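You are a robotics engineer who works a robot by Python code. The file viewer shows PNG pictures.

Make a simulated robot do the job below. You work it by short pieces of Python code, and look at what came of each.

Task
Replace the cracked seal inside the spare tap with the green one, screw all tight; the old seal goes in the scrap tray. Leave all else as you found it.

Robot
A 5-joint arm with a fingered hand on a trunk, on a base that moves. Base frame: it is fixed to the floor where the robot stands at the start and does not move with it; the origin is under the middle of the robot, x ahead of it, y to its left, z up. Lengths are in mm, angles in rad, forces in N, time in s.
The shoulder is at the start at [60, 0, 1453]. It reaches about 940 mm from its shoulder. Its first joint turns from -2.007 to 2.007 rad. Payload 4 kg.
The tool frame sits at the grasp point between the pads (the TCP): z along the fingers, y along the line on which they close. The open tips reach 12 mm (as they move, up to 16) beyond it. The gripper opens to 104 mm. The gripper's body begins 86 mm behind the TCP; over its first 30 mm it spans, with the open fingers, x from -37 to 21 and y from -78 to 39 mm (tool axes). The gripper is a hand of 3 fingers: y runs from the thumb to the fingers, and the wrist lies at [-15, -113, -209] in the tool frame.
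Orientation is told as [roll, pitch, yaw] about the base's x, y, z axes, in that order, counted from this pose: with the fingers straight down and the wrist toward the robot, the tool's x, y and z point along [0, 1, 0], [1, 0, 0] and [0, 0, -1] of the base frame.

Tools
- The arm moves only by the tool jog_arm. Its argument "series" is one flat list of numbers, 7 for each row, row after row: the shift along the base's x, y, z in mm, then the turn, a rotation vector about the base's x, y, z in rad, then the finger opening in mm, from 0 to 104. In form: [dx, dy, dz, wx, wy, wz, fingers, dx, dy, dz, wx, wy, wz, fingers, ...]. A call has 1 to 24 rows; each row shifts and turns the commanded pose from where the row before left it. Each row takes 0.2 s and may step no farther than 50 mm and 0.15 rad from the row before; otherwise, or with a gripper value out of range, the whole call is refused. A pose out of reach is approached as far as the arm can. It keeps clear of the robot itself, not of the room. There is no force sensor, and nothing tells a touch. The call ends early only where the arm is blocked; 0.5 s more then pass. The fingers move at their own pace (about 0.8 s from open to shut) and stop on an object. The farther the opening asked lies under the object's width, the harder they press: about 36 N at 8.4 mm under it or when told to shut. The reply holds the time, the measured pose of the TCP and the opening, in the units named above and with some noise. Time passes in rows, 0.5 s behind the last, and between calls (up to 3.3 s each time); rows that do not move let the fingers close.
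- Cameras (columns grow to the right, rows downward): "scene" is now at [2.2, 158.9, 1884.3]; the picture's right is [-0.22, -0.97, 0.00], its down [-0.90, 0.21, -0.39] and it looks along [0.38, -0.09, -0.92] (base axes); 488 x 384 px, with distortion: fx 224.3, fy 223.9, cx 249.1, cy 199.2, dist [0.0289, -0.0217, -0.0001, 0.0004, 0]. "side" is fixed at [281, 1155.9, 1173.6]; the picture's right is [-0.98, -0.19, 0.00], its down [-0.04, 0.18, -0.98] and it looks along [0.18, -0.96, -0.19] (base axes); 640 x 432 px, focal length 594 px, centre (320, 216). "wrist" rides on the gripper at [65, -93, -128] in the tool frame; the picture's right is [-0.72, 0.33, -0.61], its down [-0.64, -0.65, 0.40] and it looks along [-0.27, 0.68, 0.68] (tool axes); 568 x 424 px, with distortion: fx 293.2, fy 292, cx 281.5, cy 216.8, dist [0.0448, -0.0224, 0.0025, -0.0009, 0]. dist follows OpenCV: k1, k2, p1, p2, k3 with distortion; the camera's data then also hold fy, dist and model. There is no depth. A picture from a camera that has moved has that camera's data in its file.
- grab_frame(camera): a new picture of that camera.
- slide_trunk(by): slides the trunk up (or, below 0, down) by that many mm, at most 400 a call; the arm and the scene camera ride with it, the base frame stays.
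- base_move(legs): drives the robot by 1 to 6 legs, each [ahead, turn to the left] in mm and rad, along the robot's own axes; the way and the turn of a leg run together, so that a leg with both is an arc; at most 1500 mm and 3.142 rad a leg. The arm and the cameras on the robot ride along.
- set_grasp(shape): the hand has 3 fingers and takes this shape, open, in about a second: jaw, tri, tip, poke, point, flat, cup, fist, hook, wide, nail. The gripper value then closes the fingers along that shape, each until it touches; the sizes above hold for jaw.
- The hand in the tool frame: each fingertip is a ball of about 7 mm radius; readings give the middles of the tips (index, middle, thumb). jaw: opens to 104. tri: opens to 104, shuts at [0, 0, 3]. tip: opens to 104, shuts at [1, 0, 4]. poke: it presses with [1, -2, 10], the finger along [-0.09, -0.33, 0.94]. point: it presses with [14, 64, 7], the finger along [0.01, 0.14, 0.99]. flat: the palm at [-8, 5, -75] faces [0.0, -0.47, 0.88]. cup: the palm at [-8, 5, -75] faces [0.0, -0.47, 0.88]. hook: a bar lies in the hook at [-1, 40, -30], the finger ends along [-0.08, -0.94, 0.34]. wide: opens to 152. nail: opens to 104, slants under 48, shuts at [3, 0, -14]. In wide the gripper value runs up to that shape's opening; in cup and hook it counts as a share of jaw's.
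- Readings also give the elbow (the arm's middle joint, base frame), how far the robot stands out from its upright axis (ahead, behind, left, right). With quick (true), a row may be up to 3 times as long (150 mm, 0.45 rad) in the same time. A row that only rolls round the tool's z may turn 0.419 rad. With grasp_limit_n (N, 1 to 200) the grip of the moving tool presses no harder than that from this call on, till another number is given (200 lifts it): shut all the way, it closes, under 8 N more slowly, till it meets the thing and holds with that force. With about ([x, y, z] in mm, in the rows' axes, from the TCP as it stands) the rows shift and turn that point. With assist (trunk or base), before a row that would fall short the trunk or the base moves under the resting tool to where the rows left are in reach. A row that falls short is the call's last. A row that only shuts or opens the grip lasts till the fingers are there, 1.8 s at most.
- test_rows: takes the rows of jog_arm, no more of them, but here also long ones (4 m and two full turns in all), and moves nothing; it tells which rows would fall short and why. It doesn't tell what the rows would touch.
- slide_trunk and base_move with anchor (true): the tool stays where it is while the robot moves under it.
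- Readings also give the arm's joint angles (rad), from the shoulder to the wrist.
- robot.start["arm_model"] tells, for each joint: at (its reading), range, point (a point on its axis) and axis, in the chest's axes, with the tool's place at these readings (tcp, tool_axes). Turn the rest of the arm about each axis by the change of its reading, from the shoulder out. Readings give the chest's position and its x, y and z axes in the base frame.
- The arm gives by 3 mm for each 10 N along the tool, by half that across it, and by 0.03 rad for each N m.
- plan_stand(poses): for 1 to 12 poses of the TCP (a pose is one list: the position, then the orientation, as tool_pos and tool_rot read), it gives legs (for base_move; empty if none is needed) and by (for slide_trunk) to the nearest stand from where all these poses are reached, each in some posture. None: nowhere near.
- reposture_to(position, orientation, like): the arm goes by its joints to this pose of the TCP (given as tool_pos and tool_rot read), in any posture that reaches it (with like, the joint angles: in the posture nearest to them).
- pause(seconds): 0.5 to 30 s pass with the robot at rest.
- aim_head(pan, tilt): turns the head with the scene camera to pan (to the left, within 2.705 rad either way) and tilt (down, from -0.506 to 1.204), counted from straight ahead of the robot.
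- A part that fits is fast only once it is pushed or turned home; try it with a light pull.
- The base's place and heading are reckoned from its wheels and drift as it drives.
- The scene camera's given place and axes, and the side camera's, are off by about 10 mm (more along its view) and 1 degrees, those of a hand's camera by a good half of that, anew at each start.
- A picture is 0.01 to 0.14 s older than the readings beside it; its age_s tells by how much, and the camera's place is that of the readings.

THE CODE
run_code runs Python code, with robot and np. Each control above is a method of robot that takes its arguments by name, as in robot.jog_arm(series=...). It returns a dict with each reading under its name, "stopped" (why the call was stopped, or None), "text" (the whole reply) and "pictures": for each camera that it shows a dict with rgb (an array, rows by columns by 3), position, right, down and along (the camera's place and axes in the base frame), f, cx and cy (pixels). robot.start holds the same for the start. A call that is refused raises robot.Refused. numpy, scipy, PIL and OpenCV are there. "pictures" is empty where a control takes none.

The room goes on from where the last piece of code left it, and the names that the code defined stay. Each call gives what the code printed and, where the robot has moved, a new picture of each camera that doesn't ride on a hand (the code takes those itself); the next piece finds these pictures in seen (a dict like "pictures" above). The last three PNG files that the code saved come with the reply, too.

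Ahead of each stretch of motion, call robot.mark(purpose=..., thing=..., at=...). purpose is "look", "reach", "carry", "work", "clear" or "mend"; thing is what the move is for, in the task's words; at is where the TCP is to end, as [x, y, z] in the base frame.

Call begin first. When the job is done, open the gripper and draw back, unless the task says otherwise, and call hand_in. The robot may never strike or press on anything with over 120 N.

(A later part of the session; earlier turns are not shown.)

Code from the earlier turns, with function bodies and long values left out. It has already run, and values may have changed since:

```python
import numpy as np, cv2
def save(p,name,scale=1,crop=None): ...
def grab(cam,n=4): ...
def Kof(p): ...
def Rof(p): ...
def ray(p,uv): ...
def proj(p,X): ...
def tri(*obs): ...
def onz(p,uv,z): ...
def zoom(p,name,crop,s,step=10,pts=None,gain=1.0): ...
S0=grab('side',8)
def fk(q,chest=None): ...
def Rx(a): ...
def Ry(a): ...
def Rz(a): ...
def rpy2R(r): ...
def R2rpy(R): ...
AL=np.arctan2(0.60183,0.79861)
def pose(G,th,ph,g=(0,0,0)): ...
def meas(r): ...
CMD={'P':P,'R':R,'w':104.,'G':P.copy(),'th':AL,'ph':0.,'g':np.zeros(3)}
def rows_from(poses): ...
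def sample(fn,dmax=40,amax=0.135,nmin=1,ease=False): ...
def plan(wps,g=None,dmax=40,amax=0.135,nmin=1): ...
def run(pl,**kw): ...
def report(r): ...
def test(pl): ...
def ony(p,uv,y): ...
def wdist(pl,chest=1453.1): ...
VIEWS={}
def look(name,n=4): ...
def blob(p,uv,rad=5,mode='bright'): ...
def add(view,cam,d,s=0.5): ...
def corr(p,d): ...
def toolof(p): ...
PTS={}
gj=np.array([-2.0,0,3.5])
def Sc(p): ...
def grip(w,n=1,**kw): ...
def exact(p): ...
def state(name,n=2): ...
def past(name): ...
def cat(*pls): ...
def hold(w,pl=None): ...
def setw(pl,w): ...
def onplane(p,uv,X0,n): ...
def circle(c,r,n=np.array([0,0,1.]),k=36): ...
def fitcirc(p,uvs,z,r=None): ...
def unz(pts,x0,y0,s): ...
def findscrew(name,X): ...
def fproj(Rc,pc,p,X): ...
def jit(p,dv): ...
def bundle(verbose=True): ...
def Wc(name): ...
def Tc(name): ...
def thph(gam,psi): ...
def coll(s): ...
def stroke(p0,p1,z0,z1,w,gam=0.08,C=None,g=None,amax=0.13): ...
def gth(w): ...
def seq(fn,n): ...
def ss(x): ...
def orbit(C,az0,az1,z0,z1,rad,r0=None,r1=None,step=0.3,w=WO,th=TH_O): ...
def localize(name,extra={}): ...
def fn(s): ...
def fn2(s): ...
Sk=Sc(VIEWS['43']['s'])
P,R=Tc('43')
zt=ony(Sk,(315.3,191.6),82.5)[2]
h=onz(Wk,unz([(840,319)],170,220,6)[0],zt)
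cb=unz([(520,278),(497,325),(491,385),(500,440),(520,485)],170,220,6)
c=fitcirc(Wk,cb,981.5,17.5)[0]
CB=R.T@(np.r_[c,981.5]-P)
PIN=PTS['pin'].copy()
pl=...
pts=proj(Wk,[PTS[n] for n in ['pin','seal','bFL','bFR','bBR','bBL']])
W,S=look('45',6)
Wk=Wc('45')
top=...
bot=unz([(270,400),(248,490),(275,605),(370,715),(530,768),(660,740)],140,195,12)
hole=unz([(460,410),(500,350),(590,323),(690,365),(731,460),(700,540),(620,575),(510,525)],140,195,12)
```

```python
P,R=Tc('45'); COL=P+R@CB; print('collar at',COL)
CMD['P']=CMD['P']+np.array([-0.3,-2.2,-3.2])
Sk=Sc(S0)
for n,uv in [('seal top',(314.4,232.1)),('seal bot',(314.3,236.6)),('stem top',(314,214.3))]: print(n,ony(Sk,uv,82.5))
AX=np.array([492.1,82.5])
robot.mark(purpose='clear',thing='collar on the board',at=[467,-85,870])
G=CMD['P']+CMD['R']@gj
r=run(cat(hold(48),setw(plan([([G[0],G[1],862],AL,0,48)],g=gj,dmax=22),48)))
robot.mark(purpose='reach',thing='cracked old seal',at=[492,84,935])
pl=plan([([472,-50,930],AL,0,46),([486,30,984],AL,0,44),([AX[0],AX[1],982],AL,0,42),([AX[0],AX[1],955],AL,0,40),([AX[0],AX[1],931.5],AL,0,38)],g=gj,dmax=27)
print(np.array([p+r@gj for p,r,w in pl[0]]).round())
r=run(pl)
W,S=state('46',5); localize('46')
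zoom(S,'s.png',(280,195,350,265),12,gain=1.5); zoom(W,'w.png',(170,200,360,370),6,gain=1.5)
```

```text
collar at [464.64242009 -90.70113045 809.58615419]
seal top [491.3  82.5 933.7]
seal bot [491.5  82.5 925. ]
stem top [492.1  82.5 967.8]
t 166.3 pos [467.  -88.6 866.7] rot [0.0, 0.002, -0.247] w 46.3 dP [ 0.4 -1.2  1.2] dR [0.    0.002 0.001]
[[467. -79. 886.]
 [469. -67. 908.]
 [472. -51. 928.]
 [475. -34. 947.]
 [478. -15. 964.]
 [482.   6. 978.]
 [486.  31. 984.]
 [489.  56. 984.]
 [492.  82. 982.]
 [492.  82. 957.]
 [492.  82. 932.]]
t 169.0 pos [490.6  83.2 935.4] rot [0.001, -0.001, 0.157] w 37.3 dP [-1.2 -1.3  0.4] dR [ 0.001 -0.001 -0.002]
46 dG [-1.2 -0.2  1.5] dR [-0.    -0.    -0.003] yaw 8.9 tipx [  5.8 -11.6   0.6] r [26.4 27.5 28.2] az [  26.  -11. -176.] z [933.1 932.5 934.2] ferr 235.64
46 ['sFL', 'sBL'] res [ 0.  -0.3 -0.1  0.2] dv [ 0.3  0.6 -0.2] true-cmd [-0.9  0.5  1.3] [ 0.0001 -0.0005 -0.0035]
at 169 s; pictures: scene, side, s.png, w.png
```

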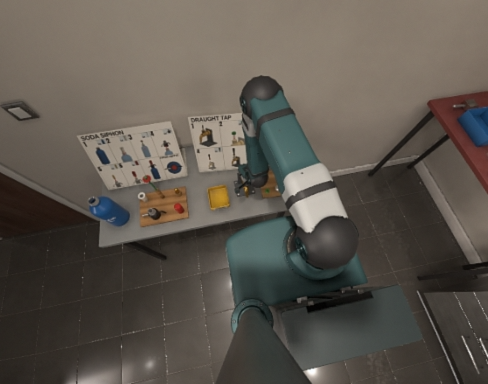

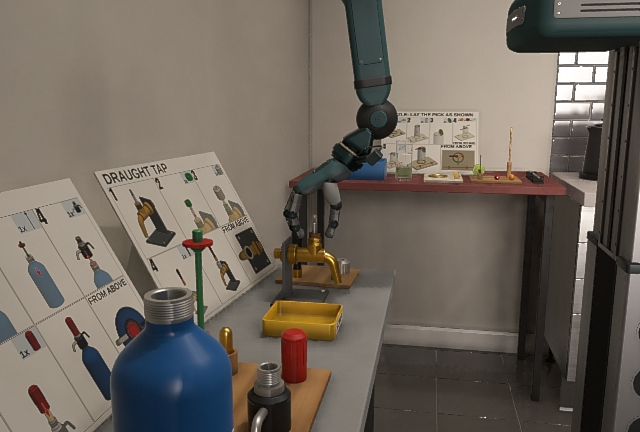

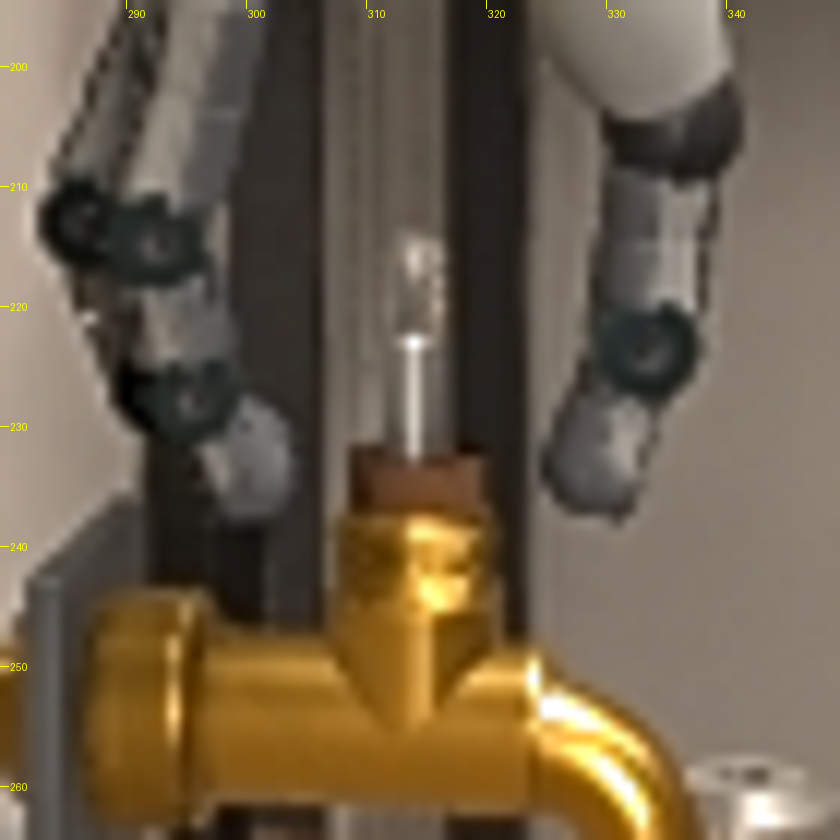

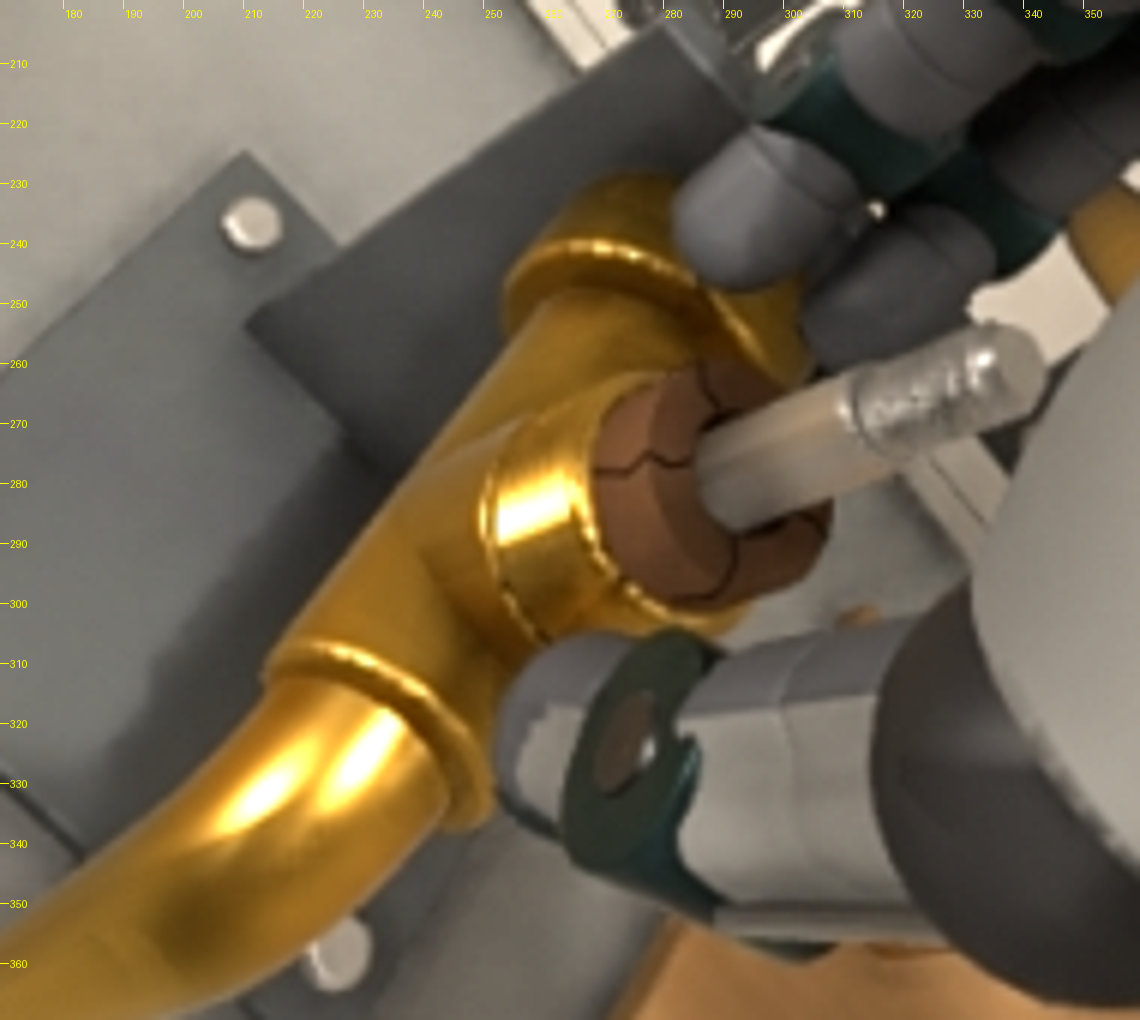

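```python
CG=AX+np.array([1.6,0.2])
P,R=pose([CG[0],CG[1],930.0],AL,0,gj)
r=run(([(P,R,28),(P,R,0),(P,R,0)],{}),grasp_limit_n=10)
W,S=state('47',4); localize('47')
zoom(S,'s0.png',(280,195,350,265),9,gain=1.5)
robot.mark(purpose='carry',thing='cracked old seal (to the scrap tray)',at=[483,227,822])
r=run(plan([([CG[0],CG[1],943],AL,0.0,0)],dmax=3.5))
W,S=state('48',4); localize('48')
zoom(S,'s.png',(280,195,350,265),9,gain=1.5); zoom(W,'w.png',(170,200,360,370),6,gain=1.5)
```

```text
t 170.8 pos [491.6  85.4 935.7] rot [0.001, -0.001, 0.157] w 15.1 dP [-1.8  0.7  2.2] dR [ 0.001 -0.001 -0.002]
47 dG [-1.4  0.9  0.2] dR [-0.     0.001 -0.003] yaw 8.9 tipx [  6.7 -11.    0.8] r [15.  15.  16.4] az [ 49. -23. 175.] z [929.6 930.1 930.4] ferr 236.56
47 ['sFL', 'sBL'] res [ 0.2 -0.   0.  -0.1] dv [ 1.1 -0.5  0.5] true-cmd [-0.3  0.3  0.7] [-0.0004  0.0008 -0.0032]
t 172.0 pos [492.9  85.6 944.7] rot [0.001, 0.001, 0.157] w 12.6 dP [-0.5  0.9 -1.8] dR [ 0.001  0.001 -0.002]
48 dG [-0.3 -0.2 -1.7] dR [-0.001  0.001 -0.003] yaw 8.9 tipx [  6.7 -11.    0.5] r [15.  16.5 14.4] az [ 44. -25. 180.] z [940.7 941.2 941.2] ferr 237.92
48 ['sFL', 'sFR'] res [ 0.1 -0.  -0.2 -0. ] dv [ 0.1  0.5 -0.2] true-cmd [-0.2  0.3 -1.9] [-0.0009  0.0004 -0.0033]
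at 172 s; pictures: scene, side, s0.png, s.png, w.png
```

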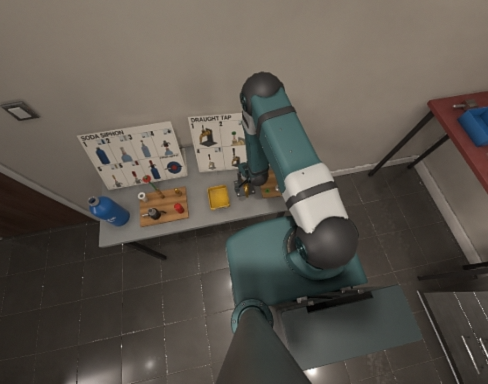

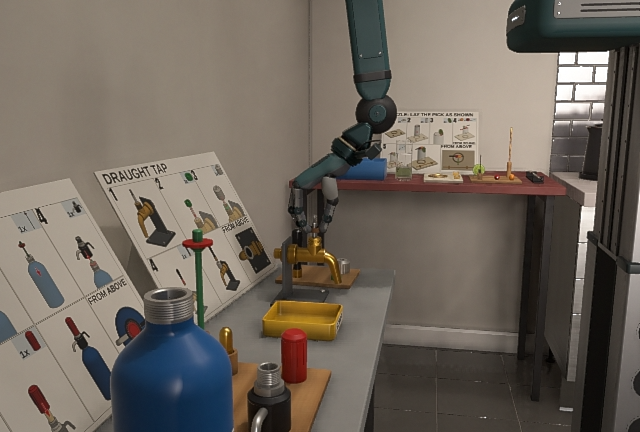

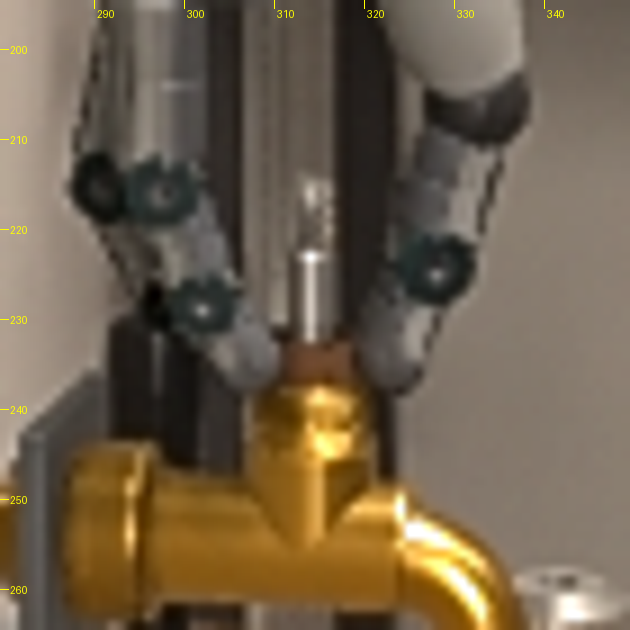

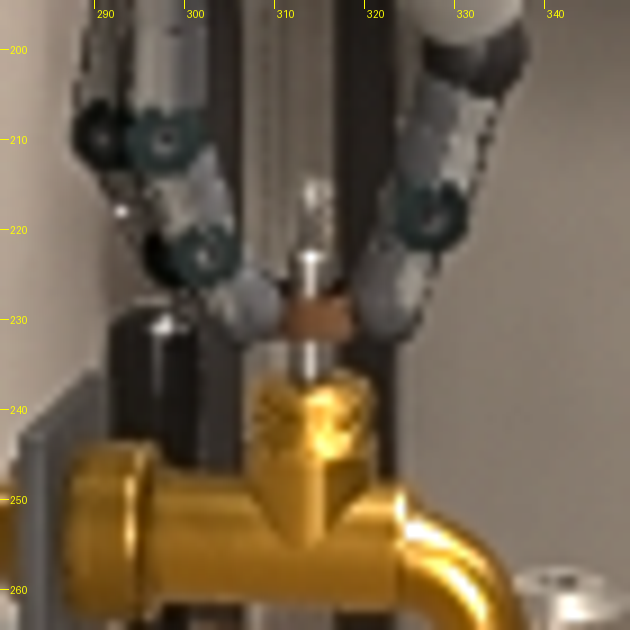

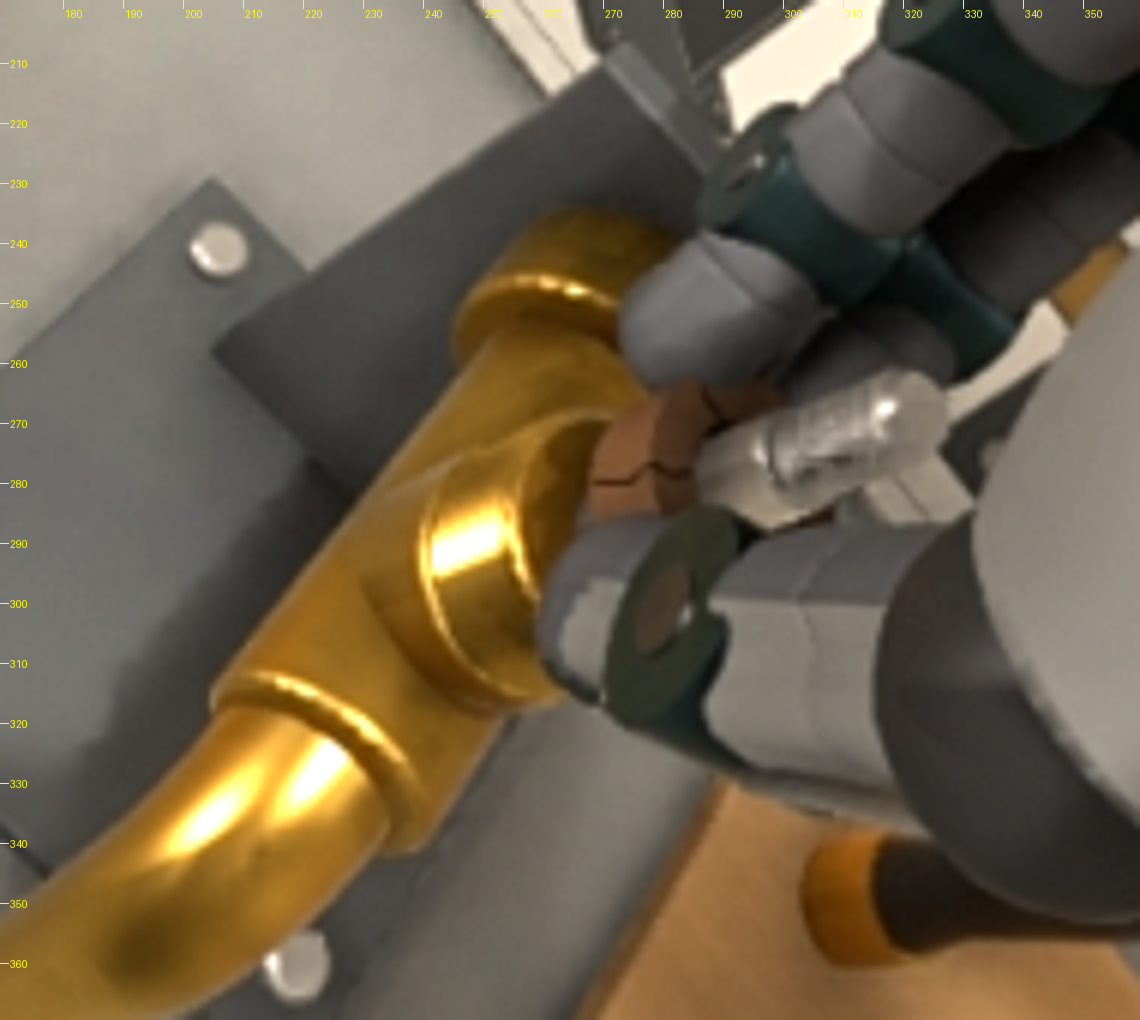

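```python
r=run(plan([([CG[0]-0.5,CG[1],987],AL,0.0,0)],dmax=6.5))
W,S=state('49',3)
zoom(S,'s0.png',(280,175,350,265),9,gain=1.5)
def brown(W):
    a=W['rgb'][255:300,262:312].astype(float); return int(((a[...,0]>1.35*a[...,1])&(a[...,1]<1.7*a[...,2])).sum())
print(brown(VIEWS['48']['w']),brown(W), r['width'])
if r['width']>9:
    pl=plan([([489,135,982],AL,0,0),([484,205,915],AL,0,0),([483.5,226,850],AL,0,0),([483.5,226,814],AL,0,0)],dmax=24)
    r=run(pl)
    W,S=look('50',4)
    zoom(S,'s.png',(250,255,360,345),8,gain=1.4); save(W,'w.png',1.7)
```

```text
t 173.8 pos [491.9  82.8 990. ] rot [-0.001, 0.001, 0.155] w 11.2 dP [-1.  -1.9 -0.5] dR [-0.001  0.001 -0.004]
49 dG [-0.5 -2.3 -0.7] dR [-0.001  0.    -0.006] yaw 8.8 tipx [  6.2 -11.    0.1] r [12.2 16.9 16.8] az [  39.  -33. -171.] z [985.7 986.2 986.5] ferr 238.28
314 454 11.2
t 176.5 pos [481.5 226.9 816.3] rot [0.002, 0.005, 0.46] w 13.4 dP [-1.1 -0.9 -1.2] dR [-0.     0.005 -0.003]
at 176 s; pictures: scene, side, s0.png, s.png, w.png
```

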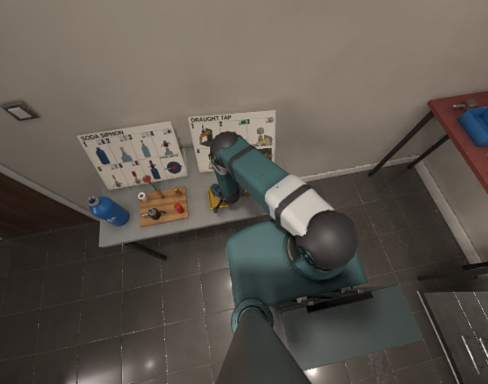

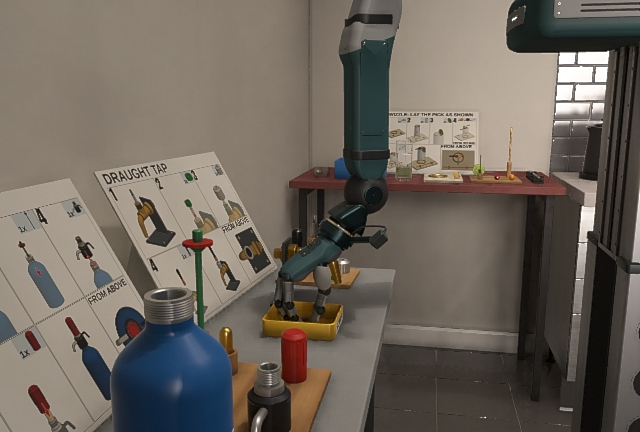

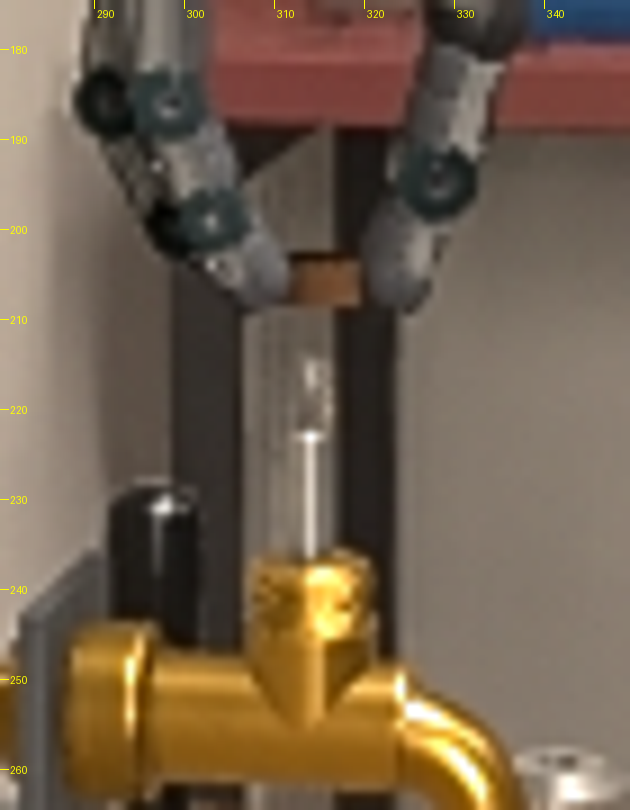

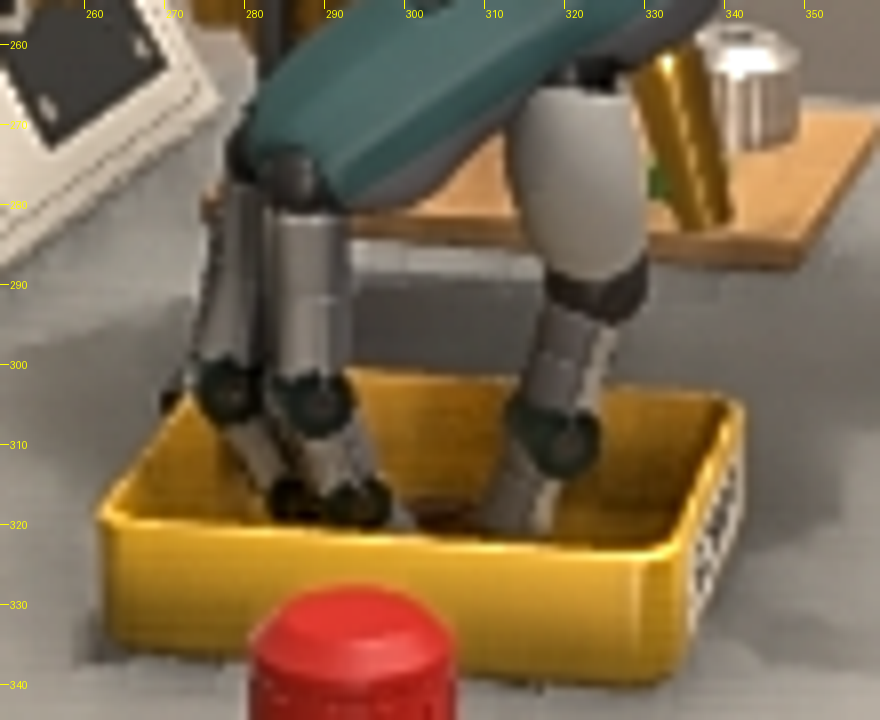

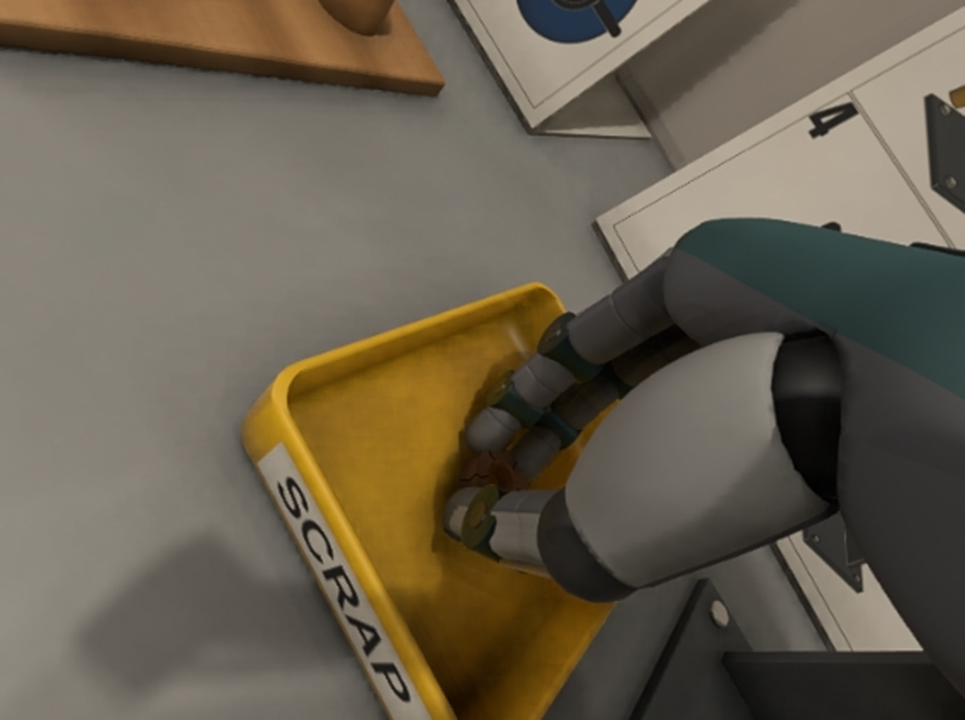

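```python
P,R=pose([483.5,226,811.5],AL,0,gj)
r=run(([(P,R,0),(P,R,34)],{}))
robot.mark(purpose='clear',thing='old seal in the scrap tray',at=[483,224,880])
r=run(setw(plan([([483,225,872],AL,0,36)],dmax=24),36))
W,S=look('51',3); save(W,'w0.png',1.5)
SE=np.array([468.5,-31.0])
robot.mark(purpose='reach',thing='green seal',at=[469,-29,819])
pl=plan([([476,185,955],AL,0,36),([468,90,990],AL,0,36),([467,5,955],AL,0,36),([SE[0]+1.5,SE[1]+1,875],AL,0,36),([SE[0]+1.5,SE[1]+1,828],AL,0,36)],dmax=30)
print(np.array([p+r@gj for p,r,w in pl[0]]).round())
r=run(pl)
W,S=look('52',5); Wk=Wc('52')
pts=np.vstack([proj(Wk,circle([SE[0],SE[1],817.7],11.05)),proj(Wk,[PTS[n] for n in ['bFL','bBL','bBR','sFR','sBR']])])
zoom(W,'w.png',(130,180,370,380),5,gain=1.3,pts=pts); zoom(S,'s.png',(300,230,375,295),11,gain=1.5)
```

```text
t 178.2 pos [482.2 227.9 815. ] rot [0.003, 0.002, 0.461] w 36.1 dP [-0.4  0.1  0. ] dR [ 0.002  0.003 -0.002]
t 179.5 pos [481.2 229.7 876.2] rot [0.004, 0.002, 0.462] w 36.3 dP [-0.9  2.9  0.7] dR [0.003 0.004 0.   ]
[[481. 218. 900.]
 [479. 207. 926.]
 [477. 191. 949.]
 [474. 169. 966.]
 [471. 143. 978.]
 [469. 116. 987.]
 [468.  88. 990.]
 [467.  60. 985.]
 [467.  34. 974.]
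 [467.  10. 959.]
 [468.  -9. 937.]
 [469. -22. 912.]
 [470. -29. 885.]
 [470. -30. 856.]
 [470. -30. 828.]]
t 183.0 pos [470.1 -25.8 834.9] rot [0.003, -0.001, -0.107] w 36.3 dP [-0.1  2.2  3.4] dR [ 0.003 -0.001 -0.002]
at 183 s; pictures: scene, side, w0.png, w.png, s.png
```

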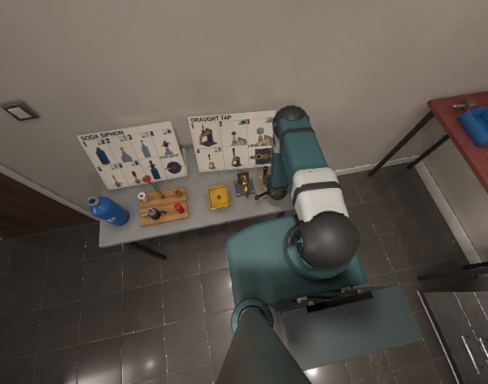

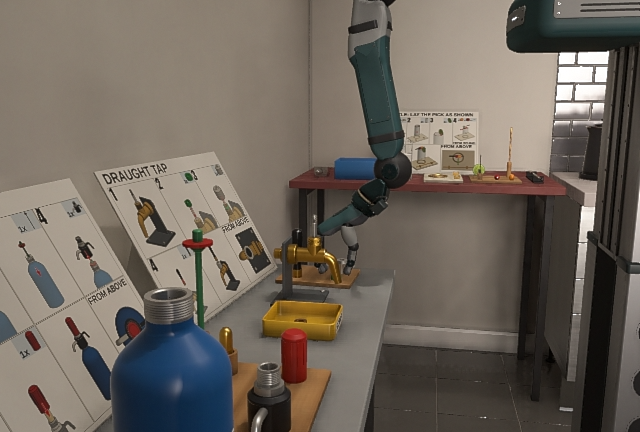

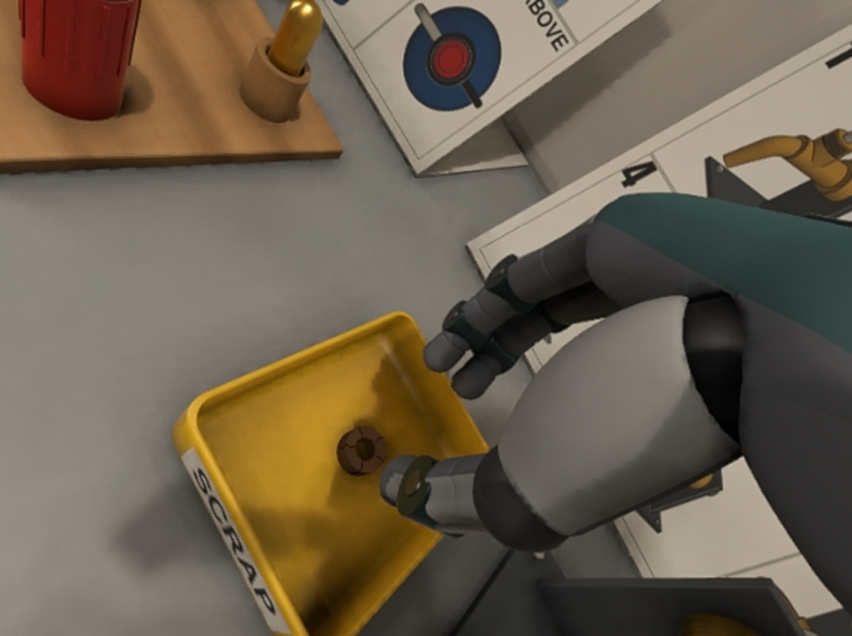

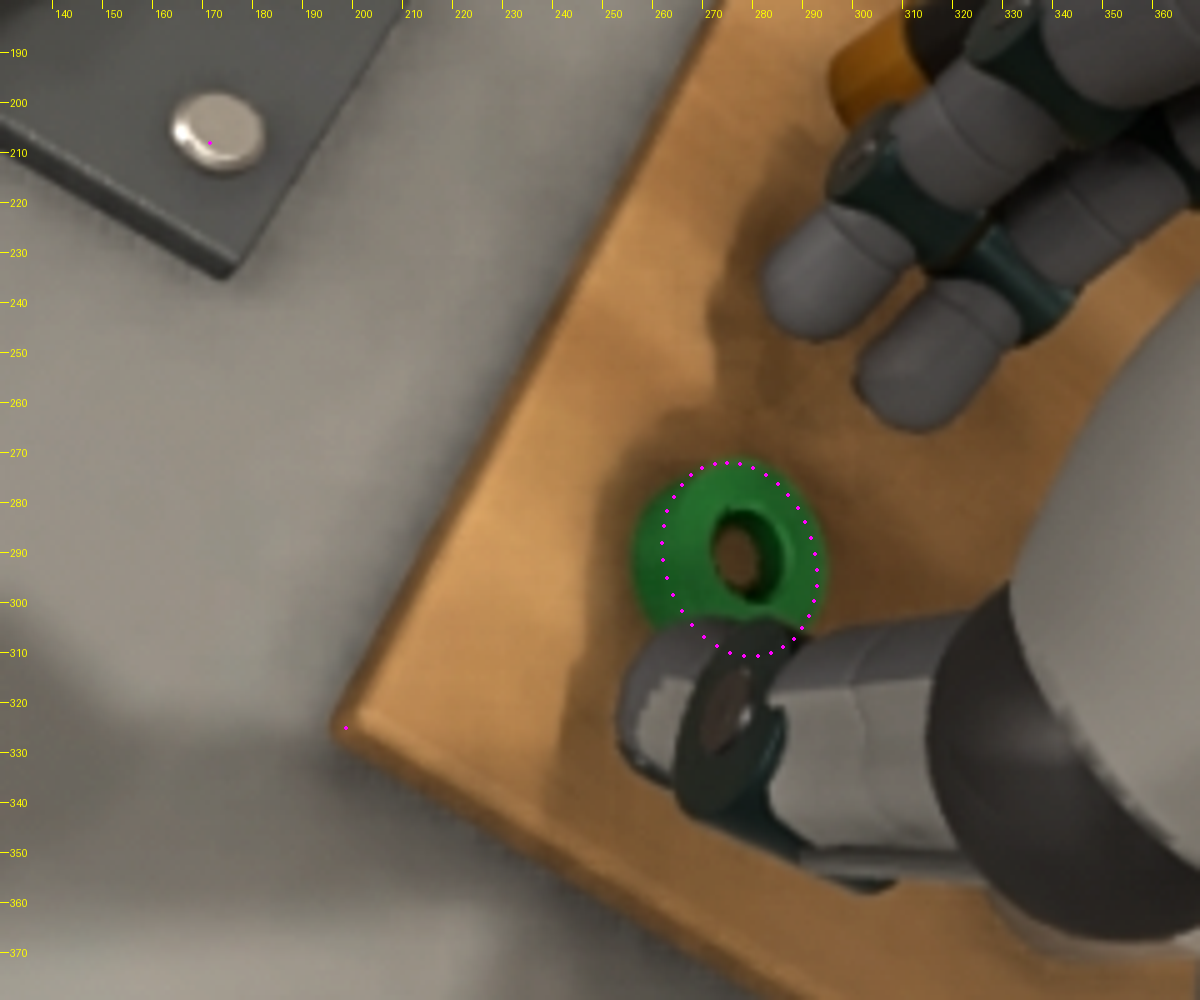

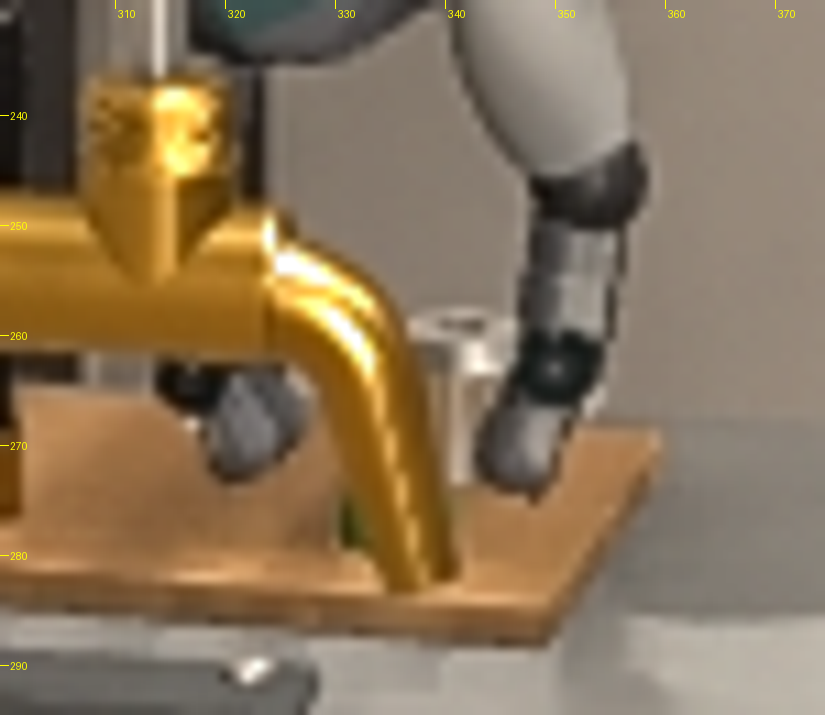

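```python
localize('52',dict(sFR=(173.2,205.5),bFL=(200.8,322.2),seal=(279,290.4)))
P,R=Tc('52'); Gt=P+R@gj; print(Gt)
Sk=Sc(VIEWS['52']['s']); print('thumb side',ony(Sk,(346.5,270.6),-25), P+R@np.array([0,-26,2.7]))
err=Gt-(CMD['P']+CMD['R']@gj)
tgt=np.array([SE[0]+1.3,SE[1]-0.2,815.3])-err; print(tgt)
r=run(plan([(tgt,AL,0,32)],dmax=5))
W,S=look('53',4); Wk=Wc('53')
pts=np.vstack([proj(Wk,circle([SE[0],SE[1],817.7],11.05)),proj(Wk,[PTS[n] for n in ['bFL','bBL','bBR','sFR','sBR']])])
zoom(W,'w.png',(150,180,370,360),5,gain=1.4,pts=pts); zoom(S,'s.png',(300,230,375,295),11,gain=1.5)
```

```text
52 ['sFR', 'bFL', 'seal'] res [ 0.1  0.5 -0.3  0.6  0.1 -1.1] dv [-1.   0.1 -1. ] true-cmd [-0.1  1.9  2.2] [ 0.0017 -0.0019 -0.0033]
[469.85977691 -28.14787775 830.15203588]
thumb side [444.3 -25.  830.4] [444.22572759 -23.356277   830.91103348]
[469.94022309 -33.05212225 813.14796412]
t 184.2 pos [470.1 -30.9 822.2] rot [0.005, -0.001, -0.118] w 33.6 dP [-0.1  0.2  5.6] dR [ 0.005 -0.002 -0.006]
at 184 s; pictures: scene, side, w.png, s.png
```

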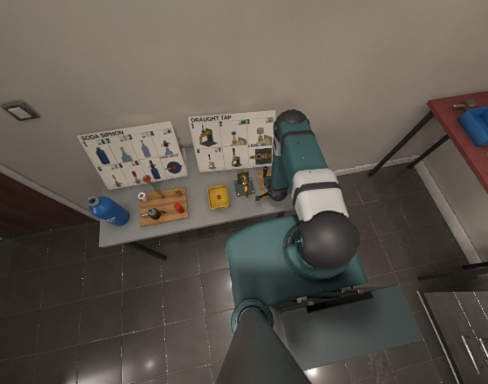

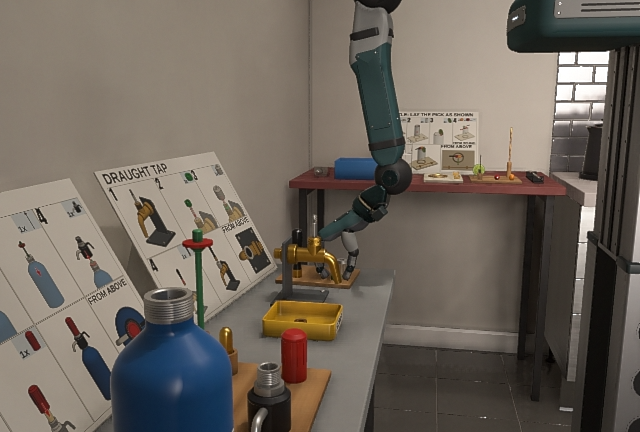

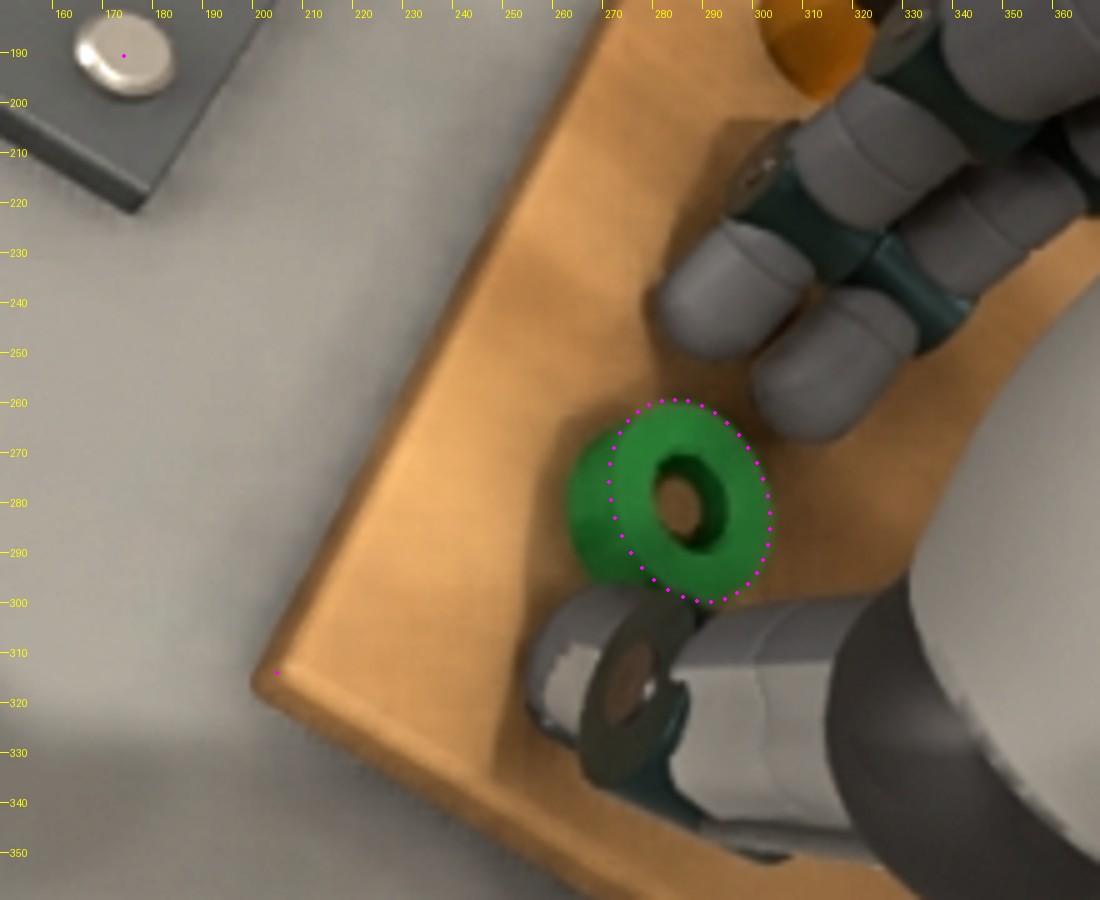

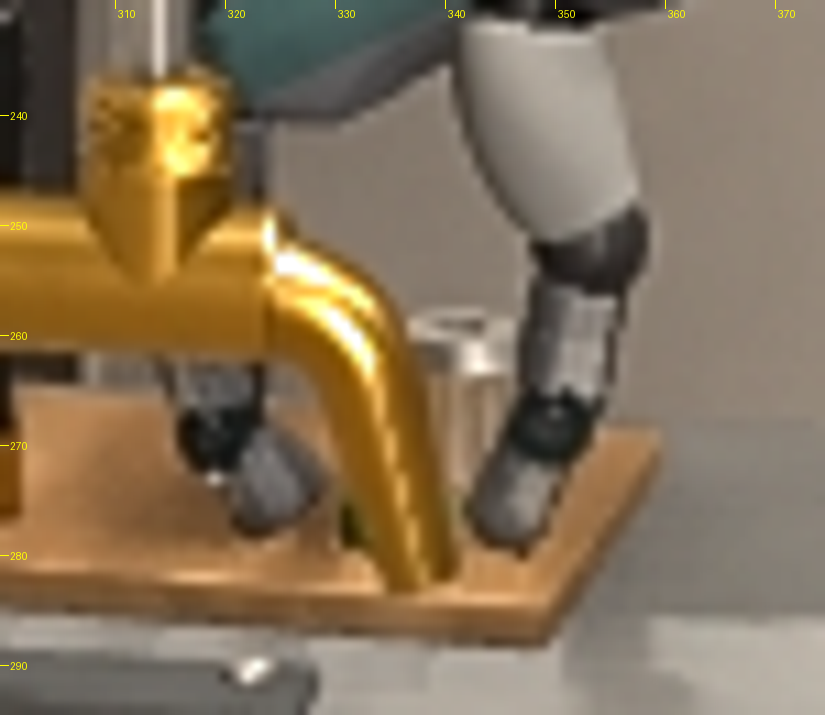

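```python
P,R=pose(tgt+np.array([0,0,1.3]),AL,0,gj)
r=run(([(P,R,24),(P,R,0),(P,R,0)],{}),grasp_limit_n=10); print(r['fingertips'])
W,S=look('54',4)
zoom(W,'w0.png',(230,230,340,330),8,gain=1.5)
robot.mark(purpose='carry',thing='green seal (onto the stem of the tap)',at=[493,84,935])
r=run(plan([(tgt+np.array([0,0,22]),AL,0,0)],dmax=5.5)); print(r['fingertips'])
W,S=look('55',4)
zoom(W,'w.png',(230,230,340,330),8,gain=1.5); zoom(S,'s.png',(300,230,375,295),11,gain=1.5)
```

```text
t 185.3 pos [471.1 -30.7 822.3] rot [0.005, -0.003, -0.118] w 20.8 dP [0.9 0.4 4.4] dR [ 0.005 -0.004 -0.006]
[[6.8, 16.2, 3.1], [-11.3, 16.6, 2.1], [1.1, -13.6, 1.5]]
t 186.6 pos [469.7 -30.5 839.2] rot [0.003, -0.001, -0.118] w 17.1 dP [-0.5  0.6  0.6] dR [ 0.003 -0.001 -0.006]
[[6.1, 15.2, 3.9], [-11.1, 15.3, 3.8], [1.1, -13.6, 1.5]]
at 187 s; pictures: scene, side, w0.png, w.png, s.png
```

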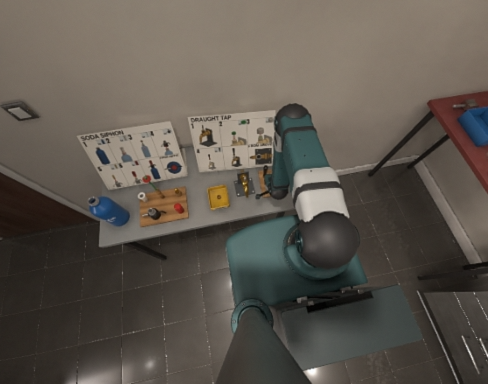

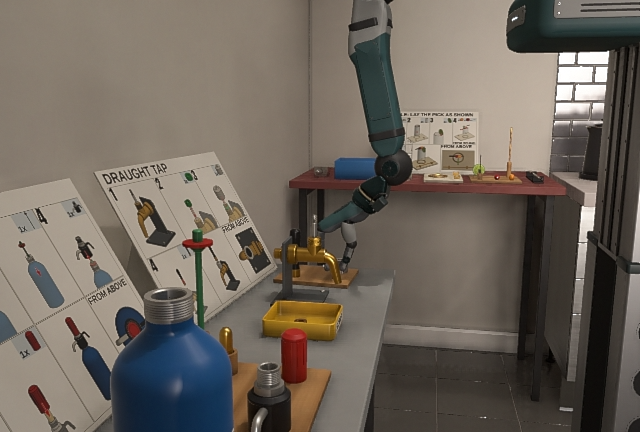

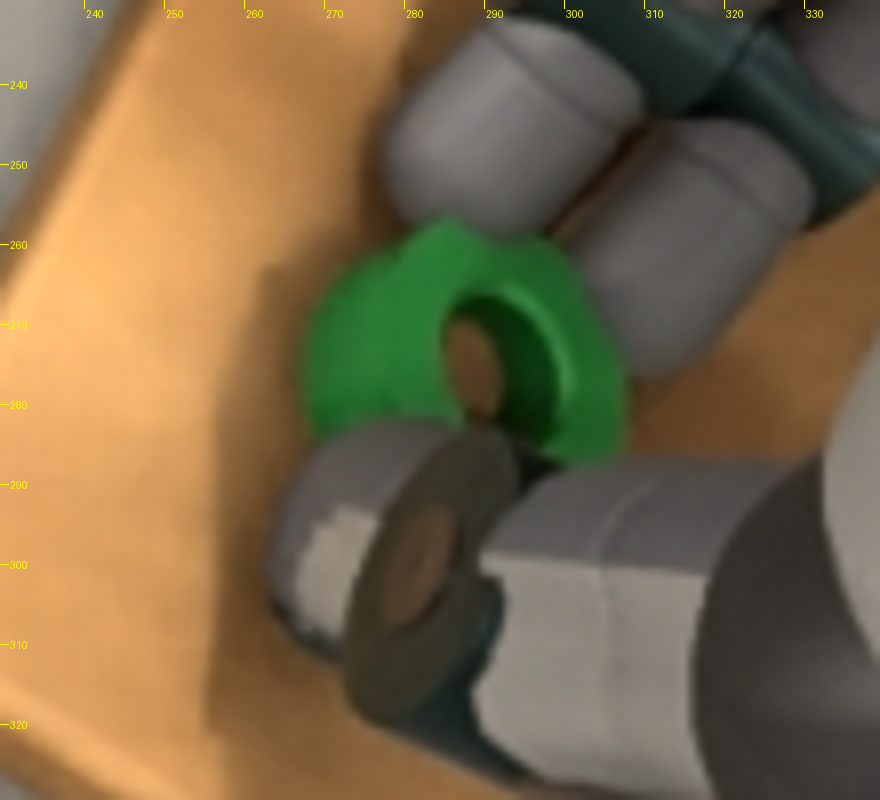

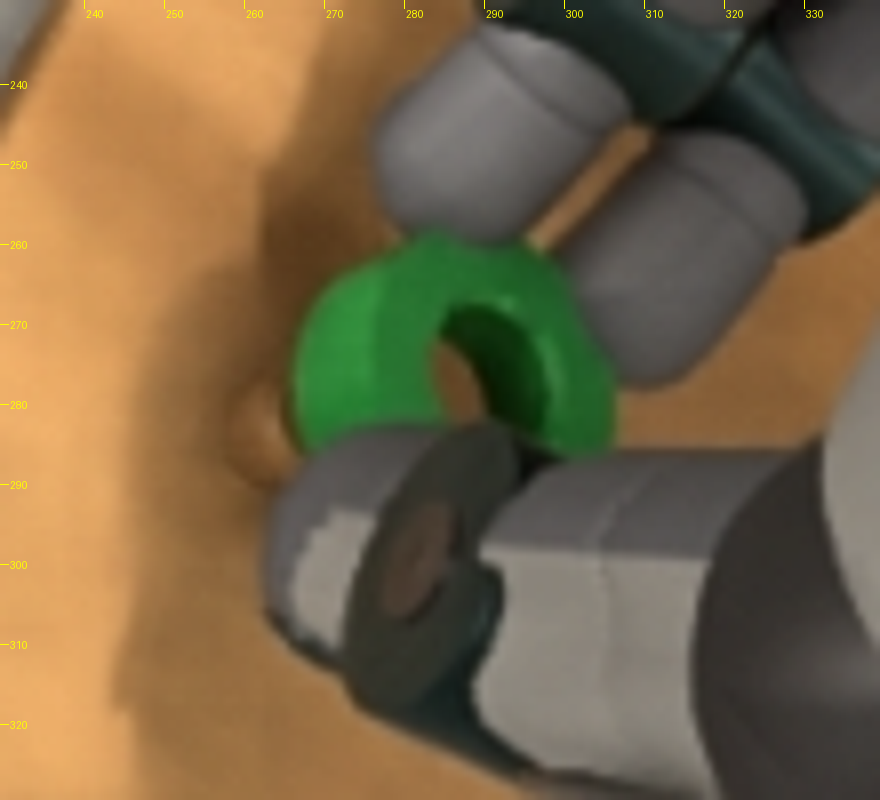

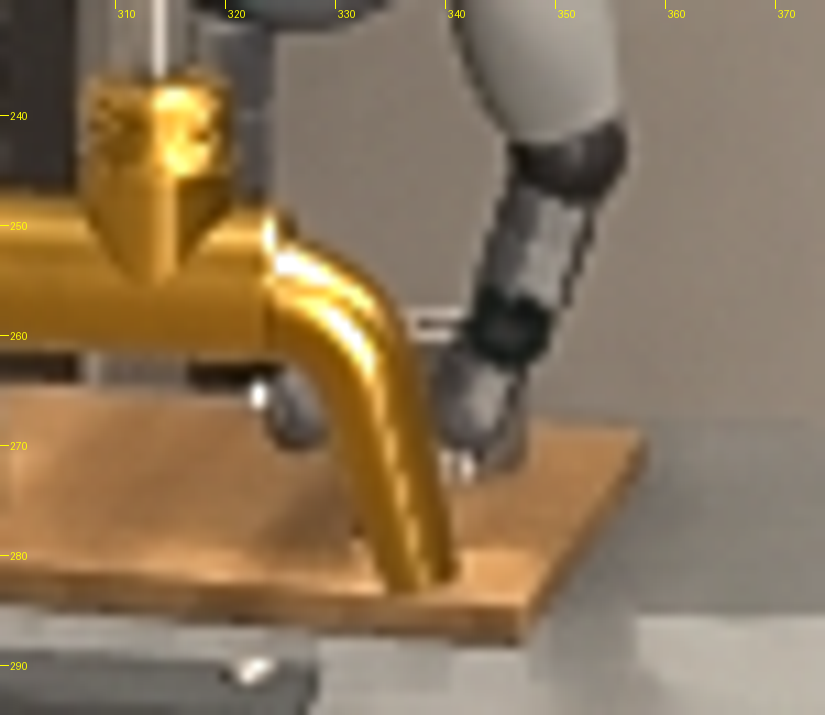

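```python
pl=plan([([470,-25,890],AL,0,0),([478,20,970],AL,0,0),([AX[0],70,988],AL,0,0),([AX[0],AX[1],984],AL,0,0)],dmax=22)
print(np.array([p+r@gj for p,r,w in pl[0]]).round())
r=run(pl); print(r['fingertips'])
W,S=look('56',8); localize('56')
zoom(W,'w.png',(215,235,325,325),10,gain=1.5); zoom(S,'s.png',(295,190,335,245),18,gain=1.6)
```

```text
[[470. -31. 857.]
 [470. -28. 878.]
 [470. -22. 900.]
 [471. -15. 920.]
 [473.  -5. 940.]
 [475.   7. 957.]
 [479.  23. 972.]
 [485.  41. 981.]
 [491.  61. 987.]
 [492.  82. 984.]]
t 189.0 pos [492.3  83.4 987.7] rot [0.004, 0.0, 0.155] w 17.2 dP [ 0.5 -1.1  0.2] dR [ 0.004  0.001 -0.004]
[[4.6, 14.9, 2.3], [-10.4, 14.9, 4.1], [2.3, -14.1, 2.7]]
56 ['sFL', 'sFR', 'sBL'] res [ 0.1  0.1 -0.1 -0.  -0.2 -0. ] dv [-0.6  0.6 -0.5] true-cmd [ 1.4 -0.3 -0.5] [ 0.0009  0.0019 -0.0075]
at 189 s; pictures: scene, side, w.png, s.png
```

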